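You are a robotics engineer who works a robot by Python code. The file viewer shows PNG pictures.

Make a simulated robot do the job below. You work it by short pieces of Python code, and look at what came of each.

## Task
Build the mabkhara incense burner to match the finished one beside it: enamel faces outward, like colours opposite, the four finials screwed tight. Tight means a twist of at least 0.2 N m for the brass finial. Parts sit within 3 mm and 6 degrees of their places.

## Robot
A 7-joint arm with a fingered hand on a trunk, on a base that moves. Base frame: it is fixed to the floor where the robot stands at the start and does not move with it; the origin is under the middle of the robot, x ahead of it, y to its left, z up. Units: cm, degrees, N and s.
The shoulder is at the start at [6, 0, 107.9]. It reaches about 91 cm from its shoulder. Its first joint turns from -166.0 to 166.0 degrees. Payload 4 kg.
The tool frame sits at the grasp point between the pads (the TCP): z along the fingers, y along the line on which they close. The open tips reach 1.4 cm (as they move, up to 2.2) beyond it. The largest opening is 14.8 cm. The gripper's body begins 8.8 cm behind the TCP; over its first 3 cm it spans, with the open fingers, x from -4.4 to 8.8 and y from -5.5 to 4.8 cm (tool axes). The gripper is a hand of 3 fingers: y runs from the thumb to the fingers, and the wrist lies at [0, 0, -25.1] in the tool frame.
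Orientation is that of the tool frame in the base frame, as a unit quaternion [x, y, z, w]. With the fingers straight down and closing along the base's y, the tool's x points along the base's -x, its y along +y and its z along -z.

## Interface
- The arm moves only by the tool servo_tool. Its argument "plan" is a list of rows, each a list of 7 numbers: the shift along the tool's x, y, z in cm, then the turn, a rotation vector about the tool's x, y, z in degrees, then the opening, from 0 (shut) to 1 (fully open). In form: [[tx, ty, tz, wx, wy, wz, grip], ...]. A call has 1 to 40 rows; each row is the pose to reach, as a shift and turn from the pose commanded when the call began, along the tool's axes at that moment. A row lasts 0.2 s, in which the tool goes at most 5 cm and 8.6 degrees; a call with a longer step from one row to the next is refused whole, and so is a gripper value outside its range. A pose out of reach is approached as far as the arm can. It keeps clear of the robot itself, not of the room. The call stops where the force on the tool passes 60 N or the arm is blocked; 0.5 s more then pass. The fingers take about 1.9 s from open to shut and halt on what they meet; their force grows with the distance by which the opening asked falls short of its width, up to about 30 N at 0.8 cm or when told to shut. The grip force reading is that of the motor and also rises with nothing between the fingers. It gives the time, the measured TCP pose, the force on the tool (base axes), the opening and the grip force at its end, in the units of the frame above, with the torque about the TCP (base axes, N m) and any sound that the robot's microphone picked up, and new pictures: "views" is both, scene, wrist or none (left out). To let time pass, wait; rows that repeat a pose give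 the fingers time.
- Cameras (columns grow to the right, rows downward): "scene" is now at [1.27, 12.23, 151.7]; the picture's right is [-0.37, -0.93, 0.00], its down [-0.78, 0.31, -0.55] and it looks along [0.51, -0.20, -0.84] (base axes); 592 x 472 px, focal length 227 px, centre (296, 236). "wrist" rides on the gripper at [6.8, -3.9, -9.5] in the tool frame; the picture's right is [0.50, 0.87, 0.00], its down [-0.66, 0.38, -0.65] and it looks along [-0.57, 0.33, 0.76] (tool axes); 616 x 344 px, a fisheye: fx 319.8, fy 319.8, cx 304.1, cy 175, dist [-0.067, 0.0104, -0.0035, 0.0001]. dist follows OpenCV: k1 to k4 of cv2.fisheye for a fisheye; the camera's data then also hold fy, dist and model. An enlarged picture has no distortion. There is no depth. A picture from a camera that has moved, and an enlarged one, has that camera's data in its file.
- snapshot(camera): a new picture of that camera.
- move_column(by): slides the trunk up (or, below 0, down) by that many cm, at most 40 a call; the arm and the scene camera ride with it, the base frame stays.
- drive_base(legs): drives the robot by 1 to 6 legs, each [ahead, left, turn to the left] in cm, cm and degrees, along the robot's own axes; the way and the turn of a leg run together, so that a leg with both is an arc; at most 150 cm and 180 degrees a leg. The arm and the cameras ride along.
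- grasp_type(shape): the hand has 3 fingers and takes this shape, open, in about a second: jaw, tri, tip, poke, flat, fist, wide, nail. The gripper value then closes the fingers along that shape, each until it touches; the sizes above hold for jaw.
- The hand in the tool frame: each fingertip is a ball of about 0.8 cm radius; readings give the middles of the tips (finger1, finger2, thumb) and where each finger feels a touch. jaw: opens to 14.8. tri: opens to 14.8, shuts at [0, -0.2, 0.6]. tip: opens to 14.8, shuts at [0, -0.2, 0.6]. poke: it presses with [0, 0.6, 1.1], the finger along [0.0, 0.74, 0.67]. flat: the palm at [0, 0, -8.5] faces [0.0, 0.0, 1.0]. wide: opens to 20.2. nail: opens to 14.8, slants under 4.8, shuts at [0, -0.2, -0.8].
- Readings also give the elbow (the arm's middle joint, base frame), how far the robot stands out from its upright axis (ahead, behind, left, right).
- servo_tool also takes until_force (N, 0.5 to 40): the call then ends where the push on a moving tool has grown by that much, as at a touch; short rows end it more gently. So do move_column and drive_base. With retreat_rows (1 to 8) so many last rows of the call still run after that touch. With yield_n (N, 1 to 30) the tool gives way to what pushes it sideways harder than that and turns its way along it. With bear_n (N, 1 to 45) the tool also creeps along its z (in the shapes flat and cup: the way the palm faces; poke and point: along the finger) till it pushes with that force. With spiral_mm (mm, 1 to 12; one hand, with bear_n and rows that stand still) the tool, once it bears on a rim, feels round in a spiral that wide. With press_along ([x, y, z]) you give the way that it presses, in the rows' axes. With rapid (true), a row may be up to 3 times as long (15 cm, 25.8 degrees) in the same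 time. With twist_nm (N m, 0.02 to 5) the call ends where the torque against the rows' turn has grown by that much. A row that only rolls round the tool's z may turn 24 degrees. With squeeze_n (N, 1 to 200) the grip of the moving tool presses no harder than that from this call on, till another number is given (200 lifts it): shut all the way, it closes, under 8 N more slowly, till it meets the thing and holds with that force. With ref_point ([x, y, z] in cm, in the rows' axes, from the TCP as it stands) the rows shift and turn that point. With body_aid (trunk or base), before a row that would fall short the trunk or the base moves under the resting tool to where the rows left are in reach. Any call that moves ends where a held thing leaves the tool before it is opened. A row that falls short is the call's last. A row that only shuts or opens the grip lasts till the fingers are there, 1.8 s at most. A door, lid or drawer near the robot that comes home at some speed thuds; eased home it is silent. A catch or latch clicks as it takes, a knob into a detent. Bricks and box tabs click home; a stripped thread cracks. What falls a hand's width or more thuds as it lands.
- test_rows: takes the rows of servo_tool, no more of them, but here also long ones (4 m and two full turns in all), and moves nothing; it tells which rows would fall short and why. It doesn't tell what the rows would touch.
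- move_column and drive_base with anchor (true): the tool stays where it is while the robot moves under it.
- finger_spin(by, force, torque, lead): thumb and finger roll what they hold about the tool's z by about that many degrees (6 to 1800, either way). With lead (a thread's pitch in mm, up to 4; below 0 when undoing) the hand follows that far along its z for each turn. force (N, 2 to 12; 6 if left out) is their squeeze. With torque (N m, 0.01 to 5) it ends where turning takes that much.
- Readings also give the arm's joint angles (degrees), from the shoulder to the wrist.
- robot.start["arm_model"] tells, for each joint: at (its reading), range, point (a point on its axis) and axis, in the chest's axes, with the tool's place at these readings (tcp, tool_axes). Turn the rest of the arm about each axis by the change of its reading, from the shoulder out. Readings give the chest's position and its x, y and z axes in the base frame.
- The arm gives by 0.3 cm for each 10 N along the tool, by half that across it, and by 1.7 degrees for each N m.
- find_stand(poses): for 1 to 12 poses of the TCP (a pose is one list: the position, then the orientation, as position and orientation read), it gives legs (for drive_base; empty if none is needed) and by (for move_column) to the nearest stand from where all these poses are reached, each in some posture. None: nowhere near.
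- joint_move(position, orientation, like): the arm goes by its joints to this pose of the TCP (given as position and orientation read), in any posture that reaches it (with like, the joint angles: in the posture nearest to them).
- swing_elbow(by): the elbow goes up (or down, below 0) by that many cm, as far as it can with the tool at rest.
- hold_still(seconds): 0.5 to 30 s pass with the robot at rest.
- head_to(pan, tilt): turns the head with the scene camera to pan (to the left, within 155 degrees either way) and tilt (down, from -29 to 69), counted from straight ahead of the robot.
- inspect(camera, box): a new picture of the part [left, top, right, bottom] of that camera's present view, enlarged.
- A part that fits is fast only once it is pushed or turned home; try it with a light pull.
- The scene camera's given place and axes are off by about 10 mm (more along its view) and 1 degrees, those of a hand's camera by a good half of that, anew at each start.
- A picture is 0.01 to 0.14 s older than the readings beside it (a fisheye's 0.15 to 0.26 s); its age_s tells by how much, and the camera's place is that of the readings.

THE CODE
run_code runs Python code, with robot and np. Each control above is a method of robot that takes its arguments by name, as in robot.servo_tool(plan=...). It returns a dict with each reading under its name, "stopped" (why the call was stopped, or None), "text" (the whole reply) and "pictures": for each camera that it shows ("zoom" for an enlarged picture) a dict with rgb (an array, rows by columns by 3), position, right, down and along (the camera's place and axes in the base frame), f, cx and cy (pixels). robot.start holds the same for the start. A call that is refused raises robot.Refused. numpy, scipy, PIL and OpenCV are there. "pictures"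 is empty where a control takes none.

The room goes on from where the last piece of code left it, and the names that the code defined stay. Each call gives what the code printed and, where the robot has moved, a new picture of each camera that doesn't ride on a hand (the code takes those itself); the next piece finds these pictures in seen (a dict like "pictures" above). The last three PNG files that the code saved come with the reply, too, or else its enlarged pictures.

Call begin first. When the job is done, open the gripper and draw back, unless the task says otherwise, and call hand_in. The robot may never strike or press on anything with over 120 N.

Request:
begin()

```text
The code runs in /workdir/runs/start0.
t: 0.0
position: [19.71, -26.3, 117.89]
orientation: [0.0, 1.0, 0.001, 0.0]
contact_force: [0.2, 0.1, -0.1]
torque: [0.02, 0.0, -0.04]
grip_width: 14.78
grip_force: 0.1
shape: jaw
fingertips: [[7.15, 4.14, 0.56], [-7.11, 4.08, 0.61], [0.04, -8.19, 0.64]]
joint angles: [7.1, -16.6, -43.0, 105.1, -11.3, 87.3, -138.2]
elbow: [-1.29, -1.44, 141.13]
trunk travel left (down, up): [-51.4, 7.6]
robot x, y, heading: [-0.34, 0.01, -0.3]
stands out: [28.0, 28.5, 31.4, 35.4]
chest position: [-0.07, -0.01, 107.93]
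chest axes: [[1.0, 0.0, 0.0], [0.0, 1.0, 0.0], [0.0, 0.0, 1.0]]
head pan, tilt: [-21.5, 57.0]
at 0 s; pictures: scene
```

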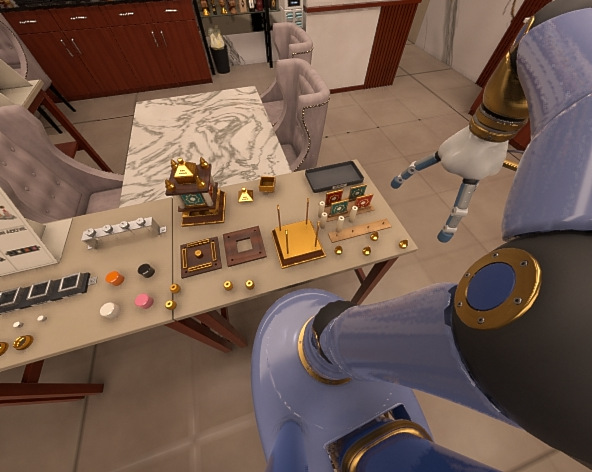

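```python
print(robot.start.keys())
print(robot.start['arm_model'])
s=robot.start['pictures']['scene']
print({k:v for k,v in s.items() if k!='rgb'})
r=robot.inspect(camera='scene', box=[150,140,300,260])
r=robot.inspect(camera='scene', box=[270,150,420,270])
r=robot.inspect(camera='scene', box=[150,220,300,340])
print(r['text'])
```

```text
dict_keys(['stopped', 'text', 't', 'position', 'orientation', 'contact_force', 'torque', 'grip_width', 'grip_force', 'shape', 'fingertips', 'joint angles', 'elbow', 'trunk travel left (down, up)', 'robot x, y, heading', 'stands out', 'chest position', 'chest axes', 'head pan, tilt', 'pictures', 'arm_model'])
{'at': [7.05, -16.63, -42.95, 105.06, -11.26, 87.33, -138.25], 'range': [[-164.0, 164.0], [-84.0, 118.0], [-147.0, 147.0], [2.0, 147.0], [-164.0, 164.0], [-115.0, 115.0], [-172.0, 172.0]], 'point': [[6.0, 0.0, -16.17], [6.01, 0.0, 0.02], [3.14, 0.35, 9.69], [-1.32, -1.6, 33.04], [5.14, -9.92, 36.13], [19.77, -26.31, 35.1], [19.77, -26.3, 28.1]], 'axis': [[0.0, 0.0, -1.0], [0.1227, 0.9924, 0.0], [-0.284, 0.0351, 0.9582], [0.7378, 0.6462, 0.195], [0.6651, -0.7453, -0.0467], [0.7461, 0.6658, 0.0], [0.0, 0.0, -1.0]], 'slides': [False, False, False, False, False, False, False], 'tcp': [19.77, -26.3, 10.04], 'tool_axes': [[-1.0, 0.0001, 0.0], [0.0001, 1.0, 0.0], [0.0, 0.0, -1.0]]}
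{'position': array([  1.27,  12.23, 151.7 ]), 'right': array([-0.3664, -0.9304,  0.    ]), 'down': array([-0.7801,  0.3072, -0.5451]), 'along': array([ 0.5072, -0.1997, -0.8384]), 'f': 226.9, 'cx': 296.0, 'cy': 236.0, 'age_s': 0.046}
3.93 times; it has an f, cx and cy of its own
at 0 s; pictures: 002_zoom.png, 003_zoom.png, 004_zoom.png
```

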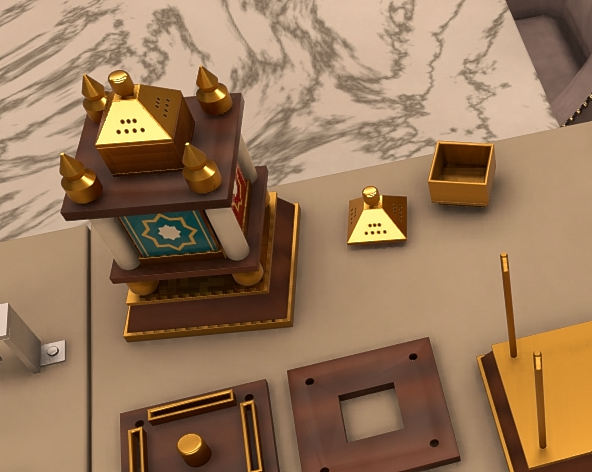

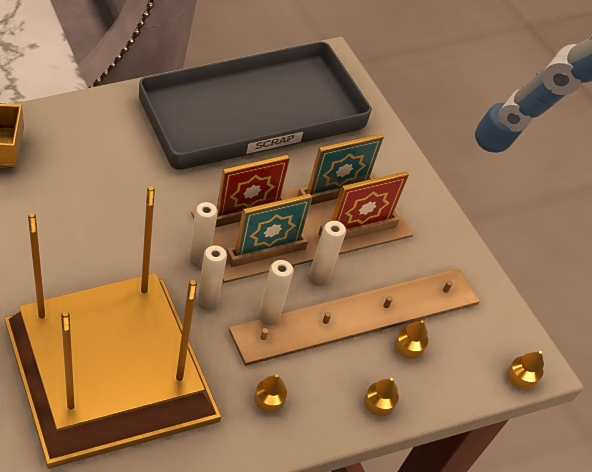

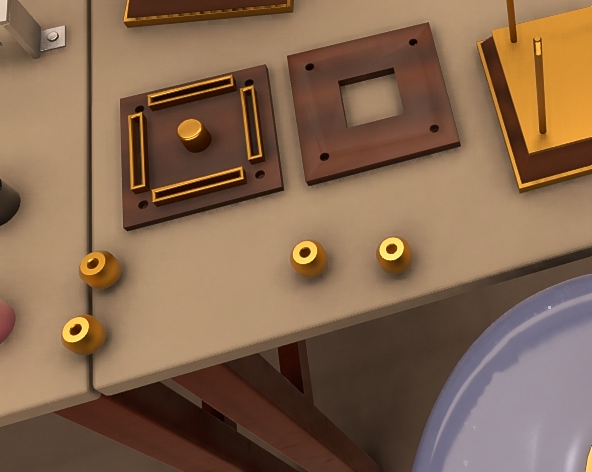

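```python
r=robot.inspect(camera='scene', box=[155,150,245,235])
r=robot.inspect(camera='scene', box=[0,180,130,290])
r=robot.inspect(camera='scene', box=[0,250,150,370])
```

```text
at 0 s; pictures: 005_zoom.png, 006_zoom.png, 007_zoom.png
```

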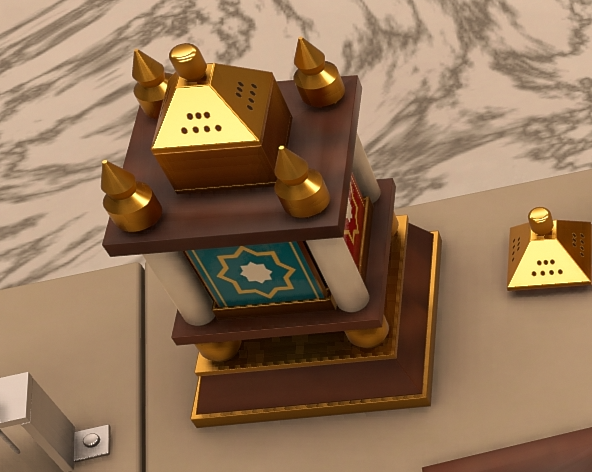

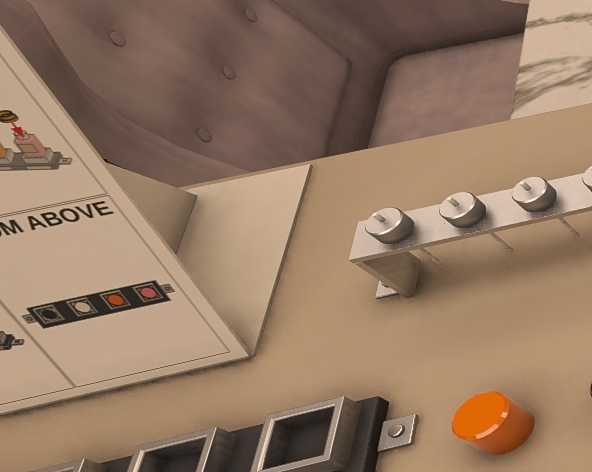

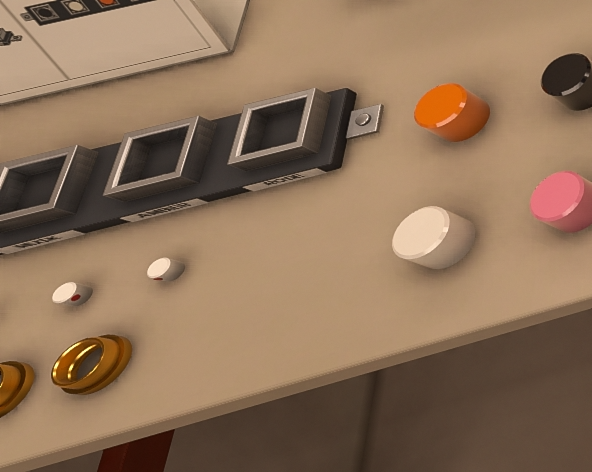

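```python
import cv2, pickle, os
from scipy.spatial.transform import Rotation as Rot
from PIL import Image
np.set_printoptions(precision=2, suppress=True, linewidth=150)
r=robot.snapshot(camera='wrist')
print(r['text'])
w=r['pictures']['wrist']
print({k:v for k,v in w.items() if k!='rgb'})
Image.fromarray(w['rgb']).save('w.png')
def ray(c,u,v):
    x=(u-c['cx'])/c['f']; y=(v-c['cy'])/c.get('fy',c['f'])
    if 'dist' in c and c['dist'] is not None:
        p=cv2.fisheye.undistortPoints(np.array([[[x,y]]],float),np.eye(3),np.array(c['dist'],float))[0,0]; x,y=p
    d=np.array(c['along'])+x*np.array(c['right'])+y*np.array(c['down'])
    return np.array(c['position'],float), d/np.linalg.norm(d)
def onz(c,u,v,z):
    o,d=ray(c,u,v); return o+d*(z-o[2])/d[2]
for n,(u,v) in dict(base=(298,243),model=(202,205),p1=(200,257),p2=(243,246),corner=(417,248),edge=(173,320),bead=(172,305),far=(360,160)).items():
    print(n,onz(s,u,v,75))
print(os.listdir('.'))
```

```text
taken
{'position': array([ 13.  , -30.24, 127.37]), 'right': array([-0.5 ,  0.87,  0.  ]), 'down': array([0.65, 0.38, 0.65]), 'along': array([ 0.57,  0.33, -0.76]), 'f': 319.8, 'cx': 304.1, 'cy': 175.0, 'fy': 319.8, 'dist': array([-0.07,  0.01, -0.  ,  0.  ]), 'model': 'fisheye', 'age_s': 0.218}
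base [44.31 -5.57 75.  ]
model [78.14 26.67 75.  ]
p1 [52.18 31.42 75.  ]
p2 [50.93 15.   75.  ]
corner [ 25.2  -47.88  75.  ]
edge [32.02 43.08 75.  ]
bead [37.19 42.95 75.  ]
far [ 79.06 -53.85  75.  ]
['now.json', '.link', '.new', '.mark', 'w.png', '.shown', 'printed.txt', 'pics']
at 0 s; pictures: w.png
```

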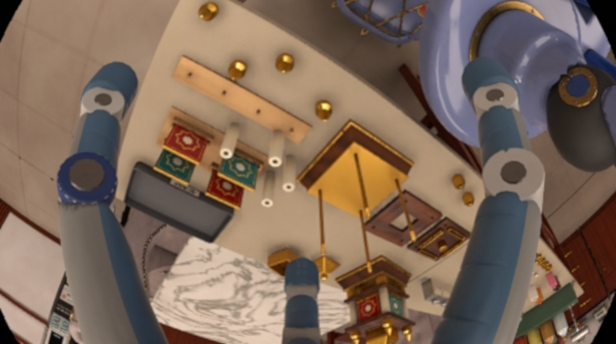

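```python
def zoom(cam,box):
    r=robot.inspect(camera=cam,box=[int(b) for b in box]); return r['pictures']['zoom']
zw1=zoom('wrist',[270,100,450,290])
print({k:v for k,v in zw1.items() if k!='rgb'}, zw1['rgb'].shape)
zs1=zoom('scene',[260,190,350,275])
print({k:v for k,v in zs1.items() if k!='rgb'}, zs1['rgb'].shape)
print(repr(w['right'].tolist()), w['position'].tolist())
```

```text
{'position': array([ 13.  , -30.24, 127.37]), 'right': array([-0.5 ,  0.87,  0.  ]), 'down': array([0.65, 0.38, 0.65]), 'along': array([ 0.57,  0.33, -0.76]), 'f': 904.1, 'cx': 119.0, 'cy': 237.8, 'age_s': 0.218} (616, 616, 3)
{'position': array([  1.27,  12.23, 151.7 ]), 'right': array([-0.37, -0.93,  0.  ]), 'down': array([-0.78,  0.31, -0.55]), 'along': array([ 0.51, -0.2 , -0.84]), 'f': 1260.1, 'cx': 246.0, 'cy': 255.4, 'age_s': 0.046} (472, 592, 3)
[-0.4999, 0.8661, 0.0] [13.0, -30.24, 127.37]
at 0 s; pictures: 009_zoom.png, 010_zoom.png
```

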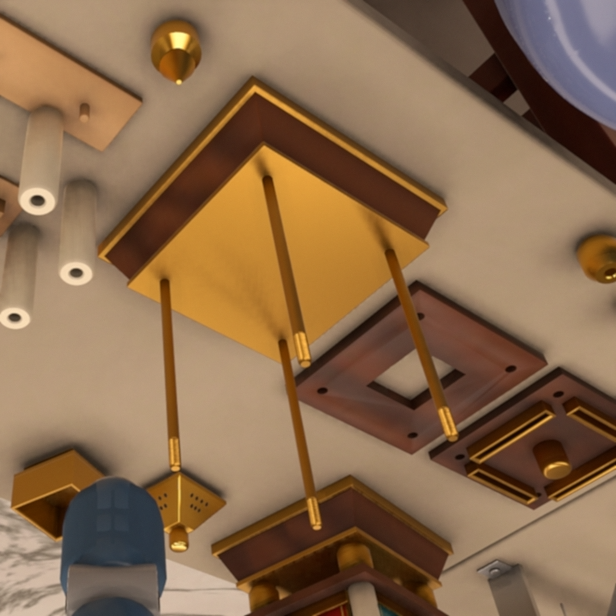

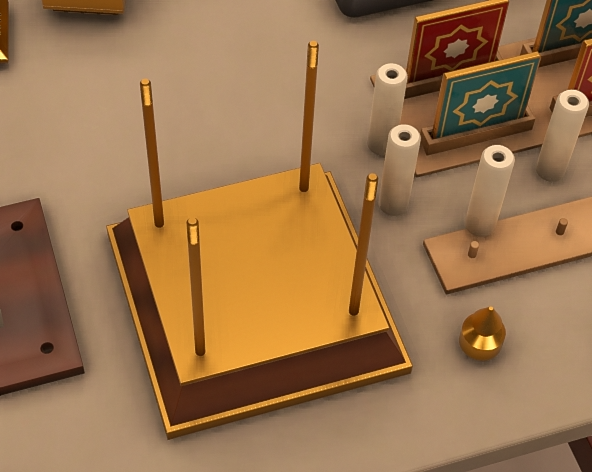

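```python
def tri(obs):
    A=np.zeros((3,3)); b=np.zeros(3); rs=[]
    for c,u,v in obs:
        o,d=ray(c,u,v); M=np.eye(3)-np.outer(d,d); A+=M; b+=M@o; rs.append((o,M))
    p=np.linalg.solve(A,b)
    return p,[round(float(np.linalg.norm(M@(p-o))),2) for o,M in rs]
pairs=dict(NRtop=((305,364),(372,176)),NRbot=((267,178),(354,314)),FRtop=((176,468),(313,43)),FRbot=((165,281),(304,190)),
NLtop=((453,437),(193,221)),NLbot=((390,251),(200,353)),FLtop=((317,527),(145,82)),FLbot=((282,342),(159,226)),
cNR=((254,76),(411,373)),cNL=((446,208),(168,438)),fin=((178,82),(491,309)),col=((38,201),(497,156)),col2=((75,272),(404,135)),col3=((14,317),(391,73)))
for k,(a,b) in pairs.items(): print(k,*tri([(zw1,*a),(zs1,*b)]))
```

```text
NRtop [ 34.91  -7.81 100.48] [0.45, 0.45]
NRbot [34.87 -7.79 86.79] [0.51, 0.51]
FRtop [ 44.29  -8.62 100.54] [0.46, 0.46]
FRbot [44.32 -8.59 86.94] [0.52, 0.52]
NLtop [ 35.59   1.63 100.5 ] [0.42, 0.42]
NLbot [35.62  1.73 86.92] [0.45, 0.45]
FLtop [ 45.05   0.84 100.52] [0.48, 0.48]
FLbot [45.13  0.92 86.93] [0.55, 0.55]
cNR [ 31.65 -10.49  82.88] [0.44, 0.44]
cNL [32.88  4.95 83.59] [0.6, 0.6]
fin [ 32.07 -15.48  86.97] [0.49, 0.49]
col [ 39.78 -19.3   90.79] [0.47, 0.47]
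col2 [ 43.78 -15.03  90.14] [0.47, 0.47]
col3 [ 48.65 -16.44  90.22] [0.48, 0.48]
at 0 s; pictures: none, as the robot has not moved
```

```python
S={'last':robot.start,'grip':1.0}
def rec(r):
    if 'position' in r: S['last']=r
    return r
def pose(r=None):
    r=r or S['last']; return np.array(r['position'],float), Rot.from_quat(r['orientation'])
R0=Rot.from_quat([0,1,0,0])
def Rdown(yaw): return Rot.from_euler('z',yaw,degrees=True)*R0
def yaw_of(R):
    y=R.as_matrix()[:,1]; return np.degrees(np.arctan2(-y[0],y[1]))
def brief(r):
    p,R=pose(r); z=R.as_matrix()[:,2]
    print('t',r['t'],'p',p,'yaw %.1f tilt %.1f'%(yaw_of(R),np.degrees(np.arccos(min(1,-z[2])))),'F',r['contact_force'],'T',r['torque'],'w',r['grip_width'],'gf',r['grip_force'],'stop',r['stopped'])
def rows_to(p0,Ra,p1,Rb,grip,step=4.0,astep=7.5):
    d=Ra.inv().apply(np.array(p1,float)-p0); rv=np.degrees((Ra.inv()*Rb).as_rotvec())
    n=int(max(1,np.ceil(np.linalg.norm(d)/step),np.ceil(np.linalg.norm(rv)/astep)))
    return [[*(d*k/n).tolist(),*(rv*k/n).tolist(),float(grip)] for k in range(1,n+1)]
def goto(p1,Rb=None,grip=None,step=4.0,astep=7.5,quiet=False,**kw):
    p0,Ra=pose()
    if Rb is None: Rb=Ra
    if grip is None: grip=S['grip']
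    rows=rows_to(p0,Ra,p1,Rb,grip,step,astep)
    assert len(rows)<=40,len(rows)
    r=rec(robot.servo_tool(plan=rows,**kw)); S['grip']=grip
    if not quiet or r['stopped']: brief(r)
    return r
def test(p1,Rb):
    p0,Ra=pose(); r=robot.test_rows(plan=rows_to(p0,Ra,p1,Rb,S['grip'])[:40]); return r['text']
def snap(cam='wrist',name=None):
    c=robot.snapshot(camera=cam)['pictures'][cam]
    if name: Image.fromarray(c['rgb']).save(name)
    return c
for n,(u,v) in dict(base=(298,243),model=(202,205),p1=(200,257),p2=(243,246),corner=(417,248),edge=(173,320),bead=(172,305),bead2=(175,288),bead3=(228,286),bead4=(250,284),far=(360,160),bowl=(267,186),lid=(246,196),f4=(403,244),pan=(348,205)).items():
    print(n,onz(s,u,v,83.5))
print(test([40,-20,112],Rdown(0)))
r=goto([40,-20,112],Rdown(0))
print(r['text'])
c=snap('wrist','w.png')
```

```text
base [39.54 -3.59 83.5 ]
model [69.62 25.07 83.5 ]
p1 [46.54 29.29 83.5 ]
p2 [45.43 14.69 83.5 ]
corner [ 22.55 -41.22  83.5 ]
edge [28.61 39.66 83.5 ]
bead [33.21 39.54 83.5 ]
bead2 [38.35 38.2  83.5 ]
bead3 [32.94 22.68 83.5 ]
bead4 [31.05 16.09 83.5 ]
far [ 70.44 -46.53  83.5 ]
bowl [70.2  -1.87 83.5 ]
lid [67.92  7.74 83.5 ]
f4 [ 25.68 -37.68  83.5 ]
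pan [ 48.57 -28.38  83.5 ]
every row is in reach
fingertips at the last pose, as now bent (base frame): [[33.0, -15.9, 111.4], [47.2, -15.9, 111.4], [40.1, -28.2, 111.4]]
t 1.7 p [ 39.68 -19.91 112.  ] yaw -0.0 tilt 0.2 F [-0.6, 0.1, 0.3] T [0.0, 0.0, -0.02] w 14.78 gf 0.1 stop None
t: 1.7
position: [39.68, -19.91, 112.0]
orientation: [0.0, 1.0, 0.0, -0.002]
contact_force: [-0.6, 0.1, 0.3]
torque: [0.0, 0.0, -0.02]
grip_width: 14.78
grip_force: 0.1
shape: jaw
fingertips: [[7.15, 4.14, 0.56], [-7.11, 4.08, 0.61], [0.04, -8.19, 0.64]]
joint angles: [-0.8, 6.7, -34.4, 97.7, 3.7, 77.0, -124.2]
elbow: [12.75, -1.77, 140.87]
joints allow a turn about the tool's z of: [350.0, -50.0]
trunk travel left (down, up): [-51.4, 7.6]
robot x, y, heading: [-0.34, 0.01, -0.3]
stands out: [48.0, 28.5, 31.4, 29.1]
chest position: [-0.08, -0.01, 107.93]
chest axes: [[1.0, 0.0, 0.0002], [0.0, 1.0, 0.0], [-0.0002, 0.0, 1.0]]
head pan, tilt: [-21.5, 57.0]
at 2 s; pictures: scene, w.png
```

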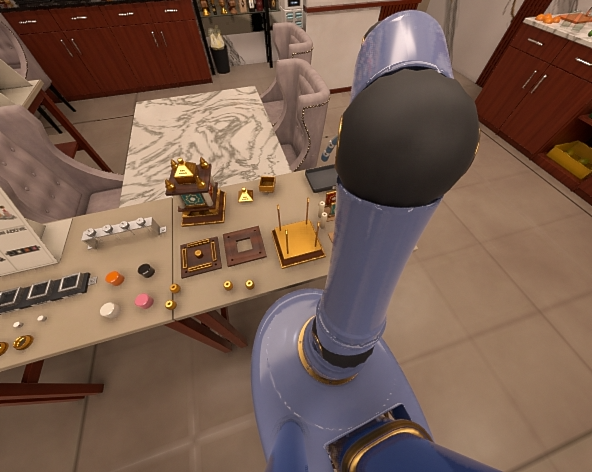

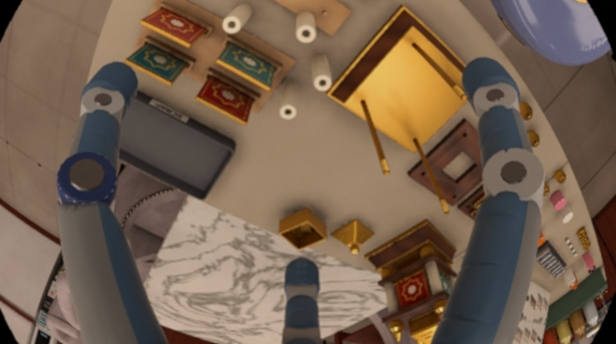

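```python
def proj(c,P):
    P=np.atleast_2d(np.array(P,float))-np.array(c['position'])
    X=np.stack([P@c['right'],P@c['down'],P@c['along']],1)
    if 'dist' in c and c['dist'] is not None:
        rr=np.hypot(X[:,0],X[:,1]); th=np.arctan2(rr,X[:,2]); k=c['dist']
        td=th*(1+k[0]*th**2+k[1]*th**4+k[2]*th**6+k[3]*th**8); xy=X[:,:2]*(td/np.maximum(rr,1e-9))[:,None]
    else: xy=X[:,:2]/X[:,2:3]
    out=np.stack([xy[:,0]*c['f']+c['cx'],xy[:,1]*c.get('fy',c['f'])+c['cy']],1)
    return out[0] if len(out)==1 else out
def zoom_at(P,size=100,cam='wrist',c=None):
    c=c or snap(cam); u,v=proj(c,P); H,W=c['rgb'].shape[:2]; h=size/2
    if not (0<=u<W and 0<=v<H): return None
    u=np.clip(u,h,W-h); v=np.clip(v,h,H-h)
    z=zoom(cam,[round(u-h),round(v-h),round(u+h),round(v+h)]); z['tcp']=pose(); return z
z1=zoom('wrist',[210,0,350,130])
z2=zoom('wrist',[120,0,290,140])
z3=zoom('wrist',[265,185,390,275])
for z in (z1,z2,z3): print({k:v for k,v in z.items() if k!='rgb'}, z['rgb'].shape)
```

```text
{'position': array([ 33.03, -24.01, 121.55]), 'right': array([-0.5 ,  0.87,  0.  ]), 'down': array([0.66, 0.38, 0.65]), 'along': array([ 0.56,  0.33, -0.76]), 'f': 1193.8, 'cx': 418.5, 'cy': 782.2, 'age_s': 0.223} (616, 616, 3)
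{'position': array([ 33.03, -24.01, 121.55]), 'right': array([-0.5 ,  0.87,  0.  ]), 'down': array([0.66, 0.38, 0.65]), 'along': array([ 0.56,  0.33, -0.76]), 'f': 824.6, 'cx': 652.3, 'cy': 663.4, 'age_s': 0.223} (616, 616, 3)
{'position': array([ 33.03, -24.01, 121.55]), 'right': array([-0.5 ,  0.87,  0.  ]), 'down': array([0.66, 0.38, 0.65]), 'along': array([ 0.56,  0.33, -0.76]), 'f': 1477.8, 'cx': 189.3, 'cy': 36.5, 'age_s': 0.223} (616, 616, 3)
at 2 s; pictures: 015_zoom.png, 016_zoom.png, 017_zoom.png
```

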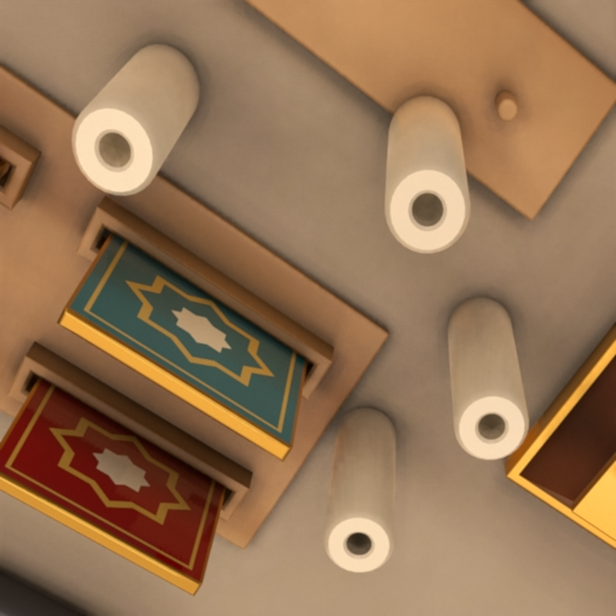

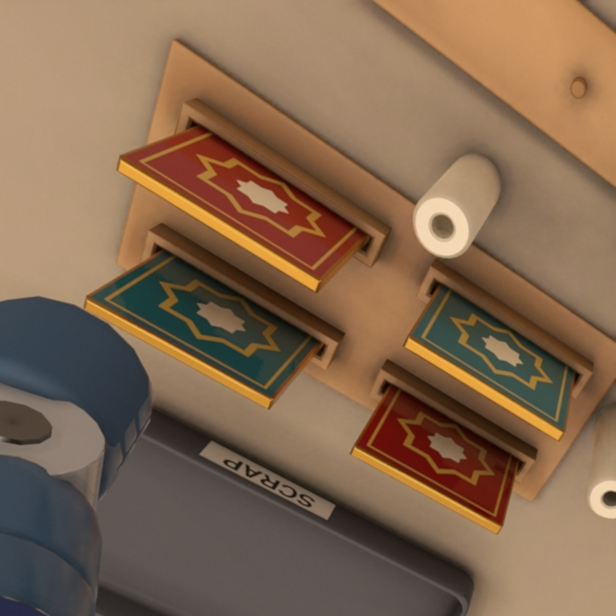

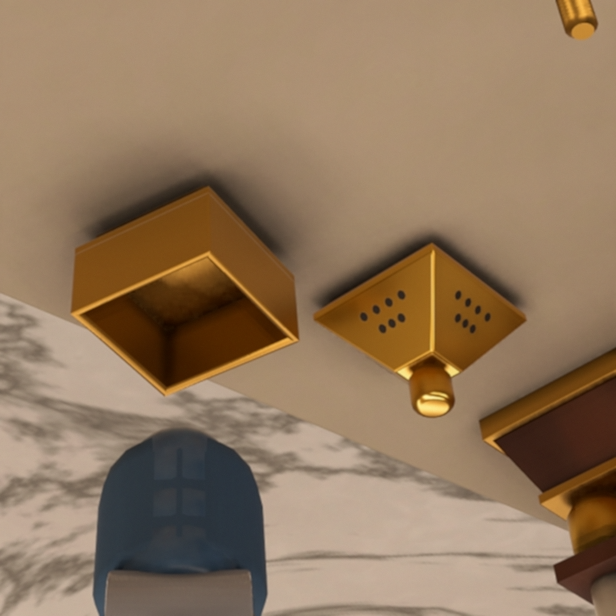

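```python
def ring_center(z,guess,show=False):
    g=z['rgb'].astype(float); b=g[:,:,2]*0.6+g[:,:,1]*0.4
    b=cv2.GaussianBlur(b,(0,0),1.0)
    hi=np.percentile(b,99.5); best=None
    m=(b>hi*0.88).astype(np.uint8)
    cs,h=cv2.findContours(m,cv2.RETR_CCOMP,cv2.CHAIN_APPROX_NONE)
    out=[]
    for i,cn in enumerate(cs):
        if h[0][i][3]!=-1 and len(cn)>30:
            par=cs[h[0][i][3]]
            e=cv2.fitEllipse(cn); E=cv2.fitEllipse(par)
            if np.hypot(e[0][0]-E[0][0],e[0][1]-E[0][1])<0.06*max(E[1]): out.append((e,E))
    return out
for e,E in ring_center(z1,None):
    print(np.round(e[0],1),np.round(e[1],1),np.round(E[0],1),np.round(E[1],1),onz(z1,*E[0],90.4))
COL=[onz(z1,*E[0],90.4) for e,E in ring_center(z1,None)]
VIEWS=[]
def view_cols():
    c=snap(); obs={}
    for i,P in enumerate(COL):
        z=zoom_at(P,70,c=c)
        if z is None: continue
        g=proj(z,P); cand=ring_center(z,g)
        cand=[(np.linalg.norm(onz(z,*E[0],P[2])-P),e,E) for e,E in cand]
        cand=[x for x in cand if x[0]<2.2]
        if cand:
            d,e,E=min(cand,key=lambda x:x[0]); obs[i]=(z,(np.array(e[0])+np.array(E[0]))/2,e,E)
    VIEWS.append((pose(),c,obs)); print('  found',{i:onz(o[0],*o[1],90.4)[:2] for i,o in obs.items()})
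view_cols()
C=np.mean(COL,0)
for yaw in (30,-15,-60,-105,-150):
    az=np.radians(30+yaw); p=np.array([C[0]-7*np.cos(az),C[1]-7*np.sin(az),107])
    goto(p,Rdown(yaw)); robot.hold_still(seconds=0.5); view_cols()
```

```text
[358.3 544.3] [28.1 32.2] [358.3 544.4] [53.1 59.9] [ 49.08 -16.7   90.4 ]
[491.1 427.1] [32.3 34.7] [491.1 427.1] [60.3 64.6] [ 44.07 -15.26  90.4 ]
[427.1 210. ] [39.9 42.2] [427.  209.6] [73.  78.9] [ 40.15 -19.59  90.4 ]
[113.6 150. ] [37.5 44.7] [113.6 149.5] [71.6 86.2] [ 42.71 -26.67  90.4 ]
  found {0: array([ 49.09, -16.7 ]), 1: array([ 44.08, -15.25]), 2: array([ 40.15, -19.58]), 3: array([ 42.71, -26.67])}
t 3.2 p [ 40.9  -25.8  107.02] yaw 30.0 tilt 0.3 F [0.4, -0.2, -0.1] T [0.02, -0.02, 0.03] w 14.78 gf 0.0 stop None
  found {0: array([ 48.27, -15.92]), 1: array([ 43.19, -14.44]), 2: array([ 39.12, -18.56]), 3: array([ 41.8 , -26.01])}
t 5.5 p [ 37.25 -21.25 107.03] yaw -15.1 tilt 0.6 F [0.6, 0.1, 0.1] T [0.01, 0.01, 0.06] w 14.78 gf 0.1 stop None
  found {0: array([ 48.78, -16.87]), 1: array([ 43.72, -15.41]), 2: array([ 39.87, -19.8 ]), 3: array([ 42.37, -26.97])}
t 7.5 p [ 37.95 -16.13 106.97] yaw -60.3 tilt 0.4 F [0.8, -1.1, -0.3] T [0.0, 0.0, 0.0] w 14.78 gf 0.0 stop None
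  found {0: array([ 48.51, -17.89]), 1: array([ 43.46, -16.44]), 2: array([ 39.57, -21.15]), 3: array([ 42.09, -27.99])}
t 9.6 p [ 42.35 -12.62 106.92] yaw -104.6 tilt 0.4 F [1.3, 0.4, 0.2] T [0.01, 0.01, -0.03] w 14.78 gf 0.1 stop None
  found {}
t 12.0 p [ 47.4  -13.72 107.11] yaw -150.2 tilt 0.4 F [0.0, -0.3, 0.6] T [0.01, -0.03, 0.03] w 14.78 gf 0.0 stop None
  found {}
at 12 s; pictures: scene, 055_zoom.png, 056_zoom.png, 057_zoom.png
```

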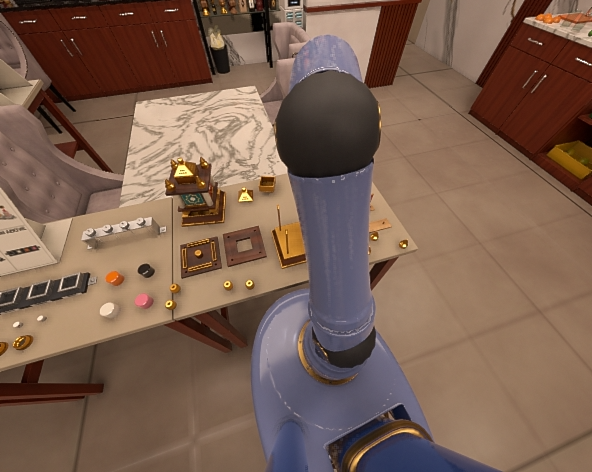

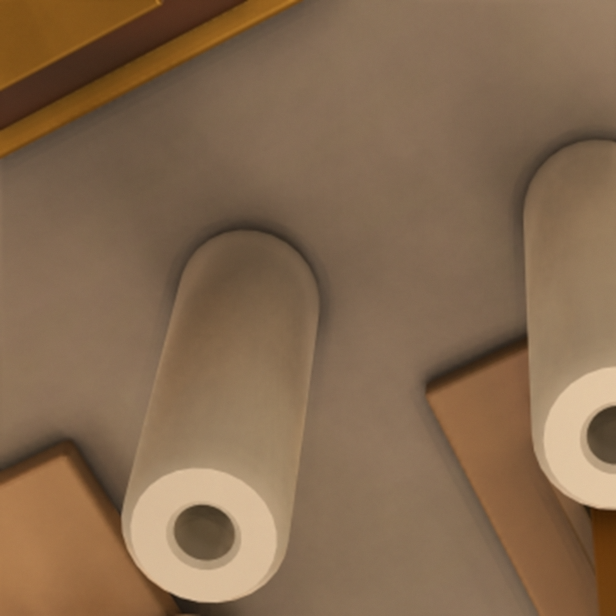

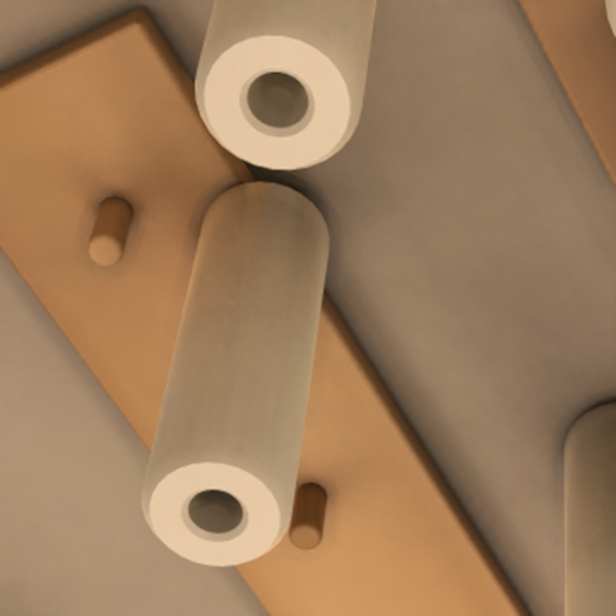

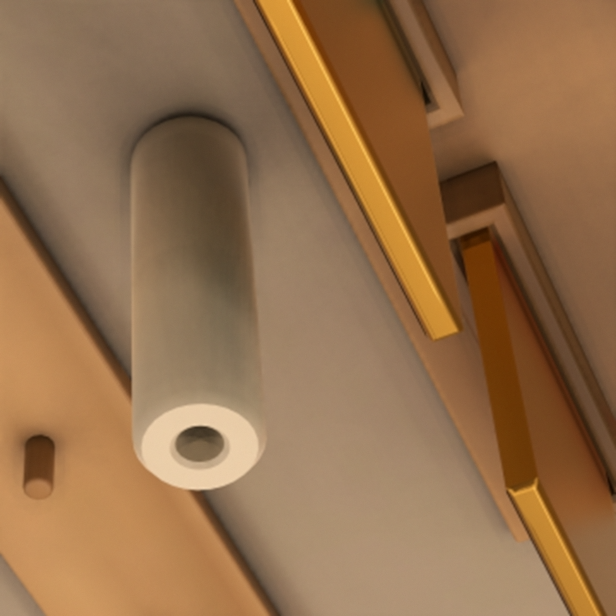

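```python
for i in range(4):
    ob=[(o[i][0],*o[i][1]) for _,_,o in VIEWS if i in o]
    p,e=tri(ob); print(i,p,e); COL[i]=p
def view_cols(tol=2.0):
    c=snap(); obs={}
    for i,P in enumerate(COL):
        z=zoom_at(P,80,c=c)
        if z is None: continue
        cand=ring_center(z,None)
        cand=[(np.linalg.norm(onz(z,*E[0],P[2])-P),e,E) for e,E in cand]
        cand=[x for x in cand if x[0]<tol]
        if cand:
            d,e,E=min(cand,key=lambda x:x[0]); obs[i]=(z,(np.array(e[0])+np.array(E[0]))/2,e,E)
    VIEWS.append((pose(),c,obs)); print('  found',{i:onz(o[0],*o[1],COL[i][2])[:2] for i,o in obs.items()})
view_cols()
for yaw,dist,zz in ((-195,7,107),(-240,7,108),(-180,2,112),(-110,3,106),(-105,12,110)):
    az=np.radians(30+yaw); p=np.array([C[0]-dist*np.cos(az),C[1]-dist*np.sin(az),zz])
    goto(p,Rdown(yaw)); robot.hold_still(seconds=0.5); view_cols()
print(S['last']['text'])
```

```text
0 [ 47.4  -17.35  92.57] [0.51, 0.08, 0.16, 0.31]
1 [ 42.74 -16.01  92.61] [0.53, 0.08, 0.17, 0.31]
2 [ 38.95 -20.12  93.25] [0.55, 0.07, 0.18, 0.31]
3 [ 41.46 -26.6   92.65] [0.55, 0.07, 0.17, 0.31]
  found {0: array([ 46.86, -17.3 ]), 1: array([ 42.25, -15.96]), 2: array([ 38.55, -19.99]), 3: array([ 41.04, -26.4 ])}
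t 14.0 p [ 50.63 -17.74 106.79] yaw 164.8 tilt 0.4 F [0.1, -1.2, -0.6] T [-0.02, -0.01, 0.0] w 14.78 gf 0.0 stop None
  found {0: array([ 47.05, -17.24]), 1: array([ 42.44, -15.91]), 2: array([ 38.77, -19.99]), 3: array([ 41.26, -26.42])}
t 16.1 p [ 49.81 -22.92 108.18] yaw 120.2 tilt 0.1 F [-0.7, -0.3, 0.5] T [0.03, 0.01, 0.0] w 14.78 gf 0.0 stop None
  found {0: array([ 47.06, -17.26]), 1: array([ 42.45, -15.95]), 2: array([ 38.76, -20.06]), 3: array([ 41.23, -26.5 ])}
t 18.7 p [ 46.15 -18.54 111.97] yaw -179.7 tilt 0.6 F [-0.4, 0.1, -0.3] T [0.0, 0.01, -0.01] w 14.78 gf 0.0 stop None
  found {0: array([ 46.79, -17.35]), 1: array([ 42.13, -16.  ]), 2: array([ 38.39, -20.1 ]), 3: array([ 40.89, -26.59])}
t 21.7 p [ 43.4  -16.58 105.94] yaw -110.0 tilt 0.1 F [0.0, 0.1, 0.2] T [0.0, 0.0, 0.04] w 14.78 gf 0.1 stop None
  found {0: array([ 46.9 , -17.59]), 1: array([ 42.26, -16.25]), 2: array([ 38.51, -20.33]), 3: array([ 41.  , -26.76])}
t 23.2 p [ 40.66  -8.04 110.06] yaw -105.3 tilt 0.4 F [0.1, -0.3, 0.4] T [0.01, 0.0, 0.02] w 14.78 gf 0.0 stop None
  found {0: array([ 46.82, -17.41]), 1: array([ 42.19, -16.06]), 2: array([ 38.43, -20.1 ]), 3: array([ 40.92, -26.54])}
t: 23.2
position: [40.66, -8.04, 110.06]
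orientation: [0.795, 0.607, -0.003, 0.001]
contact_force: [0.1, -0.3, 0.4]
torque: [0.01, 0.0, 0.02]
grip_width: 14.78
grip_force: 0.0
shape: jaw
fingertips: [[7.15, 4.14, 0.56], [-7.11, 4.08, 0.61], [0.04, -8.19, 0.64]]
joint angles: [-16.5, 0.2, -29.3, 107.6, -0.3, 72.4, 2.4]
elbow: [9.53, -1.1, 141.56]
joints allow a turn about the tool's z of: [170.0, -170.0]
trunk travel left (down, up): [-51.4, 7.6]
robot x, y, heading: [-0.34, 0.01, -0.3]
stands out: [47.7, 28.5, 31.4, 26.1]
chest position: [-0.05, -0.01, 107.98]
chest axes: [[1.0, -0.0001, -0.0001], [0.0001, 1.0, 0.0], [0.0001, 0.0, 1.0]]
head pan, tilt: [-21.5, 57.0]
at 24 s; pictures: scene, 096_zoom.png, 097_zoom.png, 098_zoom.png
```

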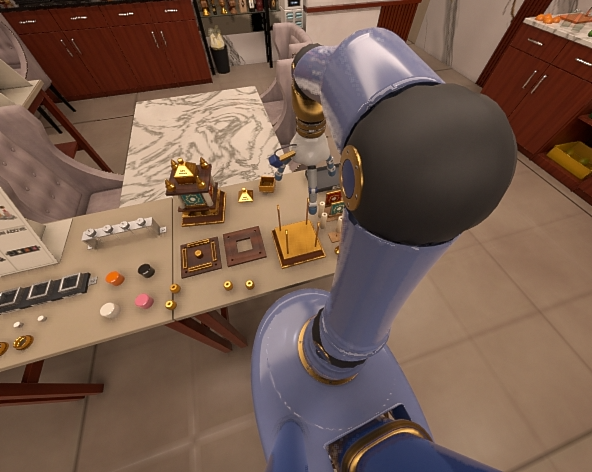

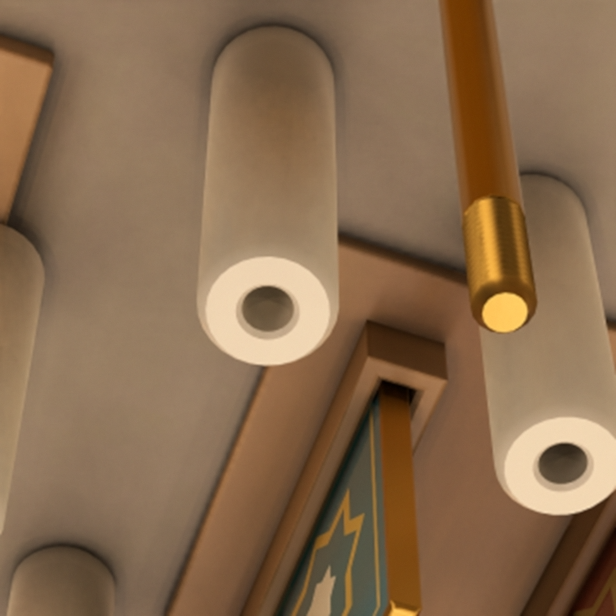

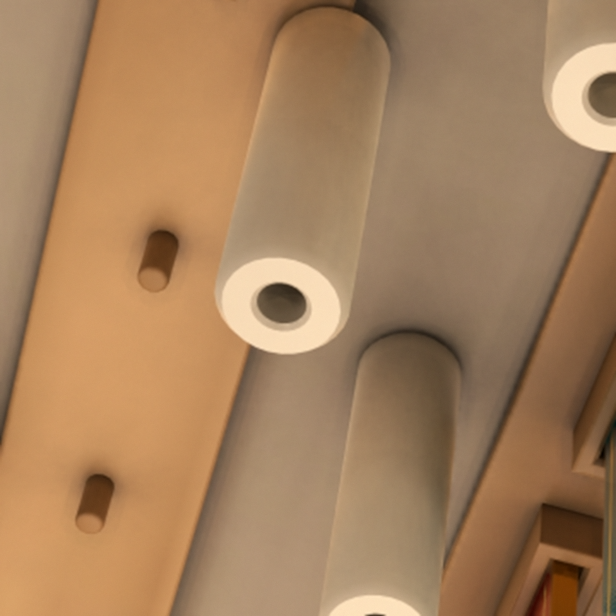

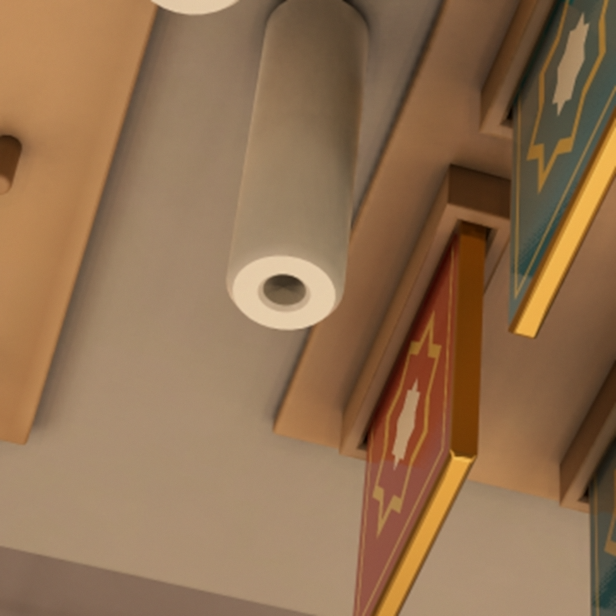

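```python
C=np.mean(COL,0)
def tiltR(yaw,t,side=0):
    az=np.radians(30+yaw); d=np.array([np.cos(az),np.sin(az),0]); ax=np.cross([0,0,1],d)
    return Rot.from_rotvec(np.radians(side)*d)*Rot.from_rotvec(np.radians(t)*ax)*Rdown(yaw)   # t>0: camera looks more steeply down
for yaw,t,sd,dist,zz in ((-105,25,0,2,109),(-105,0,22,8,110),(-105,0,-22,8,110),(-30,25,0,2,109),(-30,-15,0,13,110)):
    az=np.radians(30+yaw); R=tiltR(yaw,t,sd)
    al=R.apply([-0.57,0.33,0.76]); cam=C-al*28+np.array([0,0,0]); 
    p=cam-R.apply([6.8,-3.9,-9.5])
    if p[2]<108: p=p-al*(108-p[2])/(-al[2])
    print(p,test(p,R)[:60])
    goto(p,R); robot.hold_still(seconds=0.5); view_cols()
```

```text
[ 41.39 -15.54 108.  ] every row is in reach
fingertips at the last pose, as now be
t 24.9 p [ 41.61 -15.54 107.88] yaw -102.4 tilt 25.4 F [0.2, 0.3, -0.1] T [-0.01, -0.03, 0.0] w 14.78 gf 0.2 stop None
  found {0: array([ 46.93, -17.58]), 1: array([ 42.3 , -16.23]), 2: array([ 38.55, -20.31]), 3: array([ 41.05, -26.75])}
[ 32.85  -7.48 108.  ] every row is in reach
fingertips at the last pose, as now be
t 26.8 p [ 32.8   -7.51 108.11] yaw -107.1 tilt 21.6 F [0.2, 0.1, 0.7] T [-0.02, 0.03, -0.04] w 14.78 gf 0.2 stop None
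  found {0: array([ 46.77, -17.26]), 1: array([ 42.13, -15.9 ]), 2: array([ 38.34, -19.95]), 3: array([ 40.83, -26.4 ])}
[ 44.75  -4.33 108.  ] every row is in reach
fingertips at the last pose, as now be
t 28.9 p [ 44.59  -4.22 108.09] yaw -106.7 tilt 22.2 F [-0.1, -0.1, 0.0] T [-0.02, -0.02, 0.0] w 14.78 gf 0.0 stop None
  found {0: array([ 47.13, -17.41]), 2: array([ 38.75, -20.08]), 3: array([ 41.24, -26.5 ])}
[ 37.99 -20.07 108.  ] every row is in reach
fingertips at the last pose, as now be
t 32.0 p [ 38.03 -19.98 107.96] yaw -27.3 tilt 24.8 F [0.2, -0.5, -0.8] T [0.0, 0.0, -0.01] w 14.78 gf 0.2 stop None
  found {0: array([ 47.06, -17.62]), 1: array([ 42.44, -16.29]), 2: array([ 38.7 , -20.36]), 3: array([ 41.18, -26.78])}
[ 19.6  -20.08 108.  ] every row is in reach
fingertips at the last pose, as now be
t 34.1 p [ 19.74 -19.85 107.9 ] yaw -29.3 tilt 15.5 F [0.3, 0.4, 0.2] T [0.0, 0.05, 0.04] w 14.78 gf 0.0 stop None
  found {0: array([ 46.68, -17.53]), 1: array([ 42.02, -16.18]), 2: array([ 38.21, -20.27]), 3: array([ 40.73, -26.75])}
at 35 s; pictures: scene, 137_zoom.png, 138_zoom.png, 139_zoom.png
```

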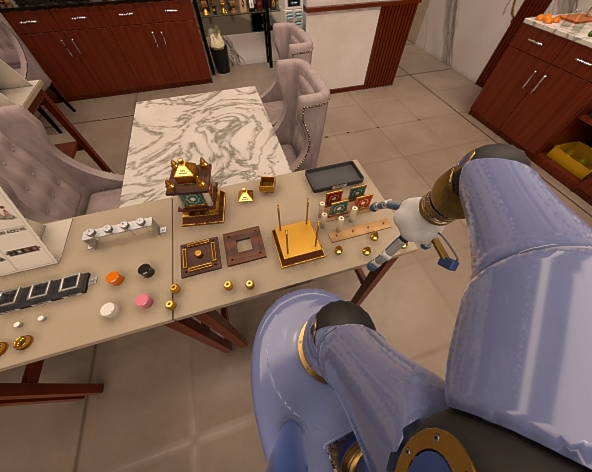

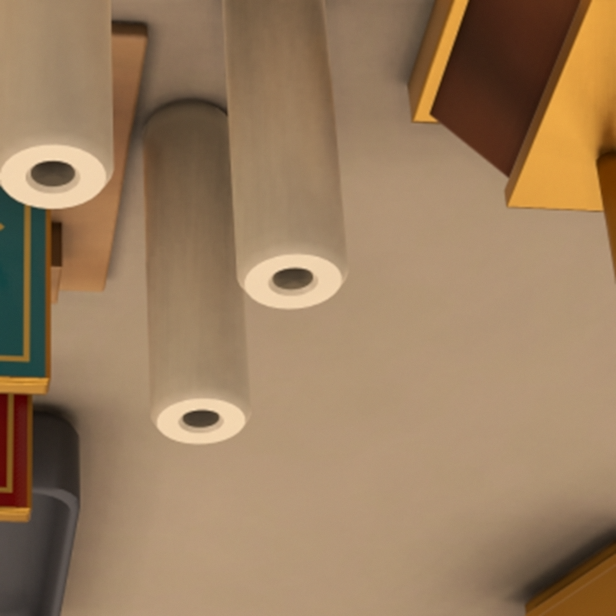

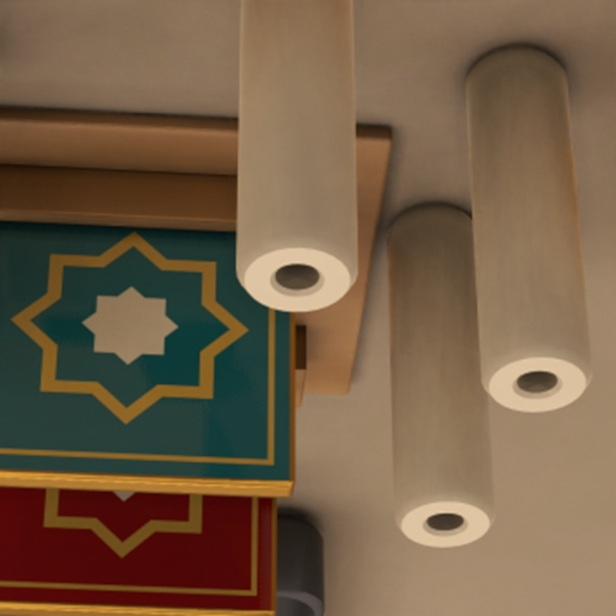

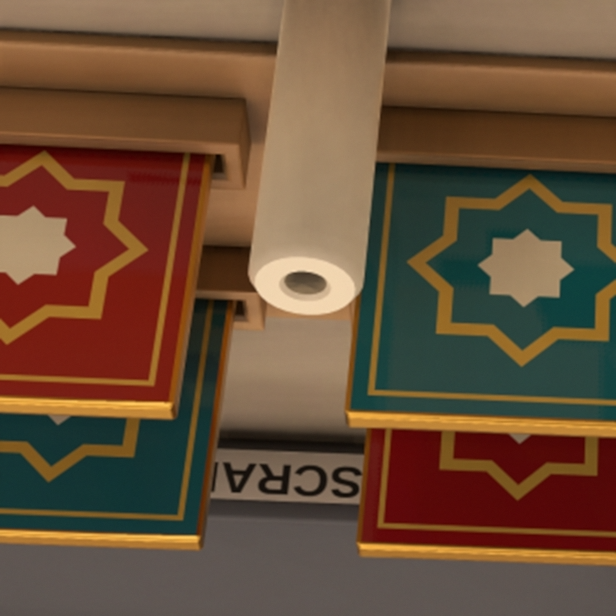

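```python
from scipy.optimize import least_squares
def camR(c): return np.stack([c['right'],c['down'],c['along']],1).astype(float)
def corr(c,x):
    d=dict(c); M=camR(c); d['position']=np.array(c['position'])+M@x[:3]
    M2=M@Rot.from_rotvec(np.radians(x[3:6])).as_matrix(); d['right'],d['down'],d['along']=M2.T
    return d
def resid(x,per=True,ret=False):
    res=[];P=x[6:18].reshape(4,3); nv=len(VIEWS)
    for k,(ps,c,obs) in enumerate(VIEWS):
        e=x[18+6*k:24+6*k]
        for i,(z,uv,_,_) in obs.items():
            zc=corr(corr(z,x[:6]),e)
            res+=list((proj(zc,P[i])-uv)/z['f']*1500/0.7)
        res+=list(e[:3]/0.04)+list(e[3:]/0.1)
    res+=list(x[:3]/0.6)+list(x[3:6]/0.7)
    return np.array(res)
x0=np.r_[np.zeros(6),np.ravel(COL),np.zeros(6*len(VIEWS))]
sol=least_squares(resid,x0); x=sol.x
cov=np.linalg.inv(sol.jac.T@sol.jac)
print('HE',x[:6],'sd',np.sqrt(np.diag(cov))[:6]); print(x[6:18].reshape(4,3),np.sqrt(np.diag(cov))[6:9]); print('cost',sol.cost*2,len(sol.fun)-len(x))
print(x[18:].reshape(-1,6))
HE=x[:6].copy()
for k,(ps,c,obs) in enumerate(VIEWS):
    print(k,[ (onz(corr(o[0],HE),*o[1],x[6+3*i+2])-x[6+3*i:9+3*i])[:2] for i,o in obs.items()])
```

```text
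HE [ 0.25 -0.24 -0.66 -0.12 -0.2   0.4 ] sd [0.06 0.06 0.12 0.08 0.13 0.14]
[[ 47.22 -17.31  92.23]
 [ 42.46 -15.89  92.24]
 [ 38.55 -20.08  92.84]
 [ 41.08 -26.77  92.22]] [0.03 0.02 0.08]
cost 136.8674212490886 106
[[ 0.05 -0.14 -0.18  0.55  0.12  0.09]
 [-0.03 -0.01  0.05  0.03 -0.03 -0.09]
 [-0.04  0.01  0.06 -0.04 -0.12  0.01]
 [-0.04  0.04  0.07 -0.13 -0.1   0.02]
 [-0.   -0.    0.    0.    0.    0.  ]
 [ 0.    0.   -0.   -0.   -0.    0.  ]
 [ 0.02  0.02 -0.03 -0.09  0.06  0.02]
 [-0.02  0.03  0.02 -0.1  -0.08  0.02]
 [-0.05  0.02 -0.02 -0.07 -0.15 -0.02]
 [-0.02  0.    0.01  0.   -0.03 -0.07]
 [ 0.02  0.    0.04 -0.03  0.05  0.06]
 [ 0.05  0.01 -0.03 -0.06  0.14  0.01]
 [ 0.01 -0.03  0.03  0.1   0.04  0.02]
 [-0.01  0.01  0.01 -0.04 -0.01 -0.03]
 [-0.01 -0.04 -0.03  0.09 -0.06 -0.04]
 [ 0.04  0.03 -0.   -0.09  0.12  0.01]
 [ 0.01  0.02  0.01 -0.09  0.06  0.01]]
0 [array([0.53, 0.15]), array([0.53, 0.14]), array([0.52, 0.15]), array([0.52, 0.16])]
1 [array([-0.01,  0.04]), array([-0.03,  0.06]), array([-0.05,  0.06]), array([-0.05,  0.02])]
2 [array([-0.07,  0.09]), array([-0.08,  0.09]), array([-0.08,  0.07]), array([-0.06,  0.06])]
3 [array([-0.07,  0.16]), array([-0.07,  0.15]), array([-0.07,  0.13]), array([-0.07,  0.13])]
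4 []
5 []
6 [array([-0.03,  0.08]), array([-0.01,  0.07]), array([0.01, 0.09]), array([-0.  ,  0.12])]
7 [array([ 0.11, -0.03]), array([ 0.12, -0.04]), array([ 0.13, -0.04]), array([ 0.13, -0.02])]
8 [array([-0.02, -0.15]), array([-0.  , -0.16]), array([ 0.01, -0.15]), array([-0.  , -0.13])]
9 [array([ 0.04, -0.05]), array([ 0.03, -0.05]), array([ 0.03, -0.04]), array([ 0.02, -0.05])]
10 [array([-0.04,  0.03]), array([-0.05,  0.03]), array([-0.06,  0.01]), array([-0.05,  0.01])]
11 [array([-0.15,  0.01]), array([-0.13,  0.  ]), array([-0.12,  0.02]), array([-0.14,  0.05])]
12 [array([-0.01, -0.08]), array([-0.02, -0.07]), array([-0.03, -0.09]), array([-0.02, -0.11])]
13 [array([0.01, 0.04]), array([0.01, 0.05]), array([0.  , 0.05]), array([-0.01,  0.05])]
14 [array([ 0.07, -0.1 ]), array([ 0.09, -0.08]), array([ 0.08, -0.07])]
15 [array([-0.09, -0.1 ]), array([-0.08, -0.1 ]), array([-0.08, -0.1 ]), array([-0.08, -0.09])]
16 [array([-0.18, -0.06]), array([-0.15, -0.06]), array([-0.14, -0.05]), array([-0.14, -0.04])]
at 35 s; pictures: none, as the robot has not moved
```

```python
VIEWS=[v for k,v in enumerate(VIEWS) if k>0 and len(v[2])]
x0=np.r_[np.zeros(6),np.ravel(COL),np.zeros(6*len(VIEWS))]
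sol=least_squares(resid,x0); x=sol.x
cov=np.linalg.inv(sol.jac.T@sol.jac)
print('HE',x[:6],'sd',np.sqrt(np.diag(cov))[:6]); print(x[6:18].reshape(4,3),np.sqrt(np.diag(cov))[6:9]); print('cost',sol.cost*2,len(sol.fun)-len(x))
HE=x[:6].copy(); COL=x[6:18].reshape(4,3).copy()
# column diameters
for ps,c,obs in VIEWS[:4]:
    o=obs[0]; z=corr(o[0],HE); E=o[3]; e=o[2]
    def dia(E):
        pts=cv2.ellipse2Poly((int(E[0][0]*16),int(E[0][1]*16)),(int(E[1][0]*8),int(E[1][1]*8)),int(E[2]),0,360,20)/16
        W=np.array([onz(z,*p,COL[0][2]) for p in pts[:-1]]); return 2*np.linalg.norm(W-W.mean(0),axis=1).mean()
    print(dia(E),dia(e))
_snap0=snap; _zoom0=zoom
def snap(cam='wrist',name=None):
    c=_snap0(cam,name)
    if cam=='wrist': c=corr(c,HE)
    return c
def zoom(cam,box):
    z=_zoom0(cam,box)
    if cam=='wrist': z=corr(z,HE)
    z['tcp']=pose()
    return z
def settle(t=0.5): return rec(robot.hold_still(seconds=t))
def lookpose(P,yaw,dist=20,t=0,zmin=106):
    R=tiltR(yaw,t); al=R.apply([-0.57,0.33,0.76]); al/=np.linalg.norm(al); p=np.array(P)-al*dist-R.apply([6.8,-3.9,-9.5])
    if p[2]<zmin: p=p-al*(zmin-p[2])/(-al[2])
    return p,R
p,R=lookpose([39,-4,95],-30,28,t=20,zmin=109)
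goto([p[0]-5,p[1]-5,112],Rdown(-30)); goto(p,R); settle()
c=snap('wrist','w.png')
B1=zoom('wrist',[180,40,440,300])
```

```text
HE [ 0.19 -0.32 -0.38 -0.23 -0.12  0.28] sd [0.06 0.06 0.12 0.08 0.13 0.15]
[[ 47.14 -17.34  92.2 ]
 [ 42.41 -15.95  92.2 ]
 [ 38.54 -20.12  92.8 ]
 [ 41.06 -26.75  92.19]] [0.03 0.03 0.08]
cost 39.26934288221136 98
1.6879561403298238 0.8684633976686928
1.6848998766964953 0.8639801906180058
1.6764542065478123 0.8682174613097372
1.671685422859565 0.8693162956548797
t 35.8 p [ 28.29  -9.26 111.76] yaw -30.1 tilt 0.5 F [0.0, -0.2, -0.5] T [0.0, 0.03, 0.0] w 14.78 gf 0.1 stop None
t 36.9 p [ 32.85  -4.17 109.67] yaw -28.3 tilt 20.0 F [0.7, -0.7, -0.1] T [0.01, -0.03, -0.01] w 14.78 gf 0.0 stop None
at 37 s; pictures: scene, w.png
```

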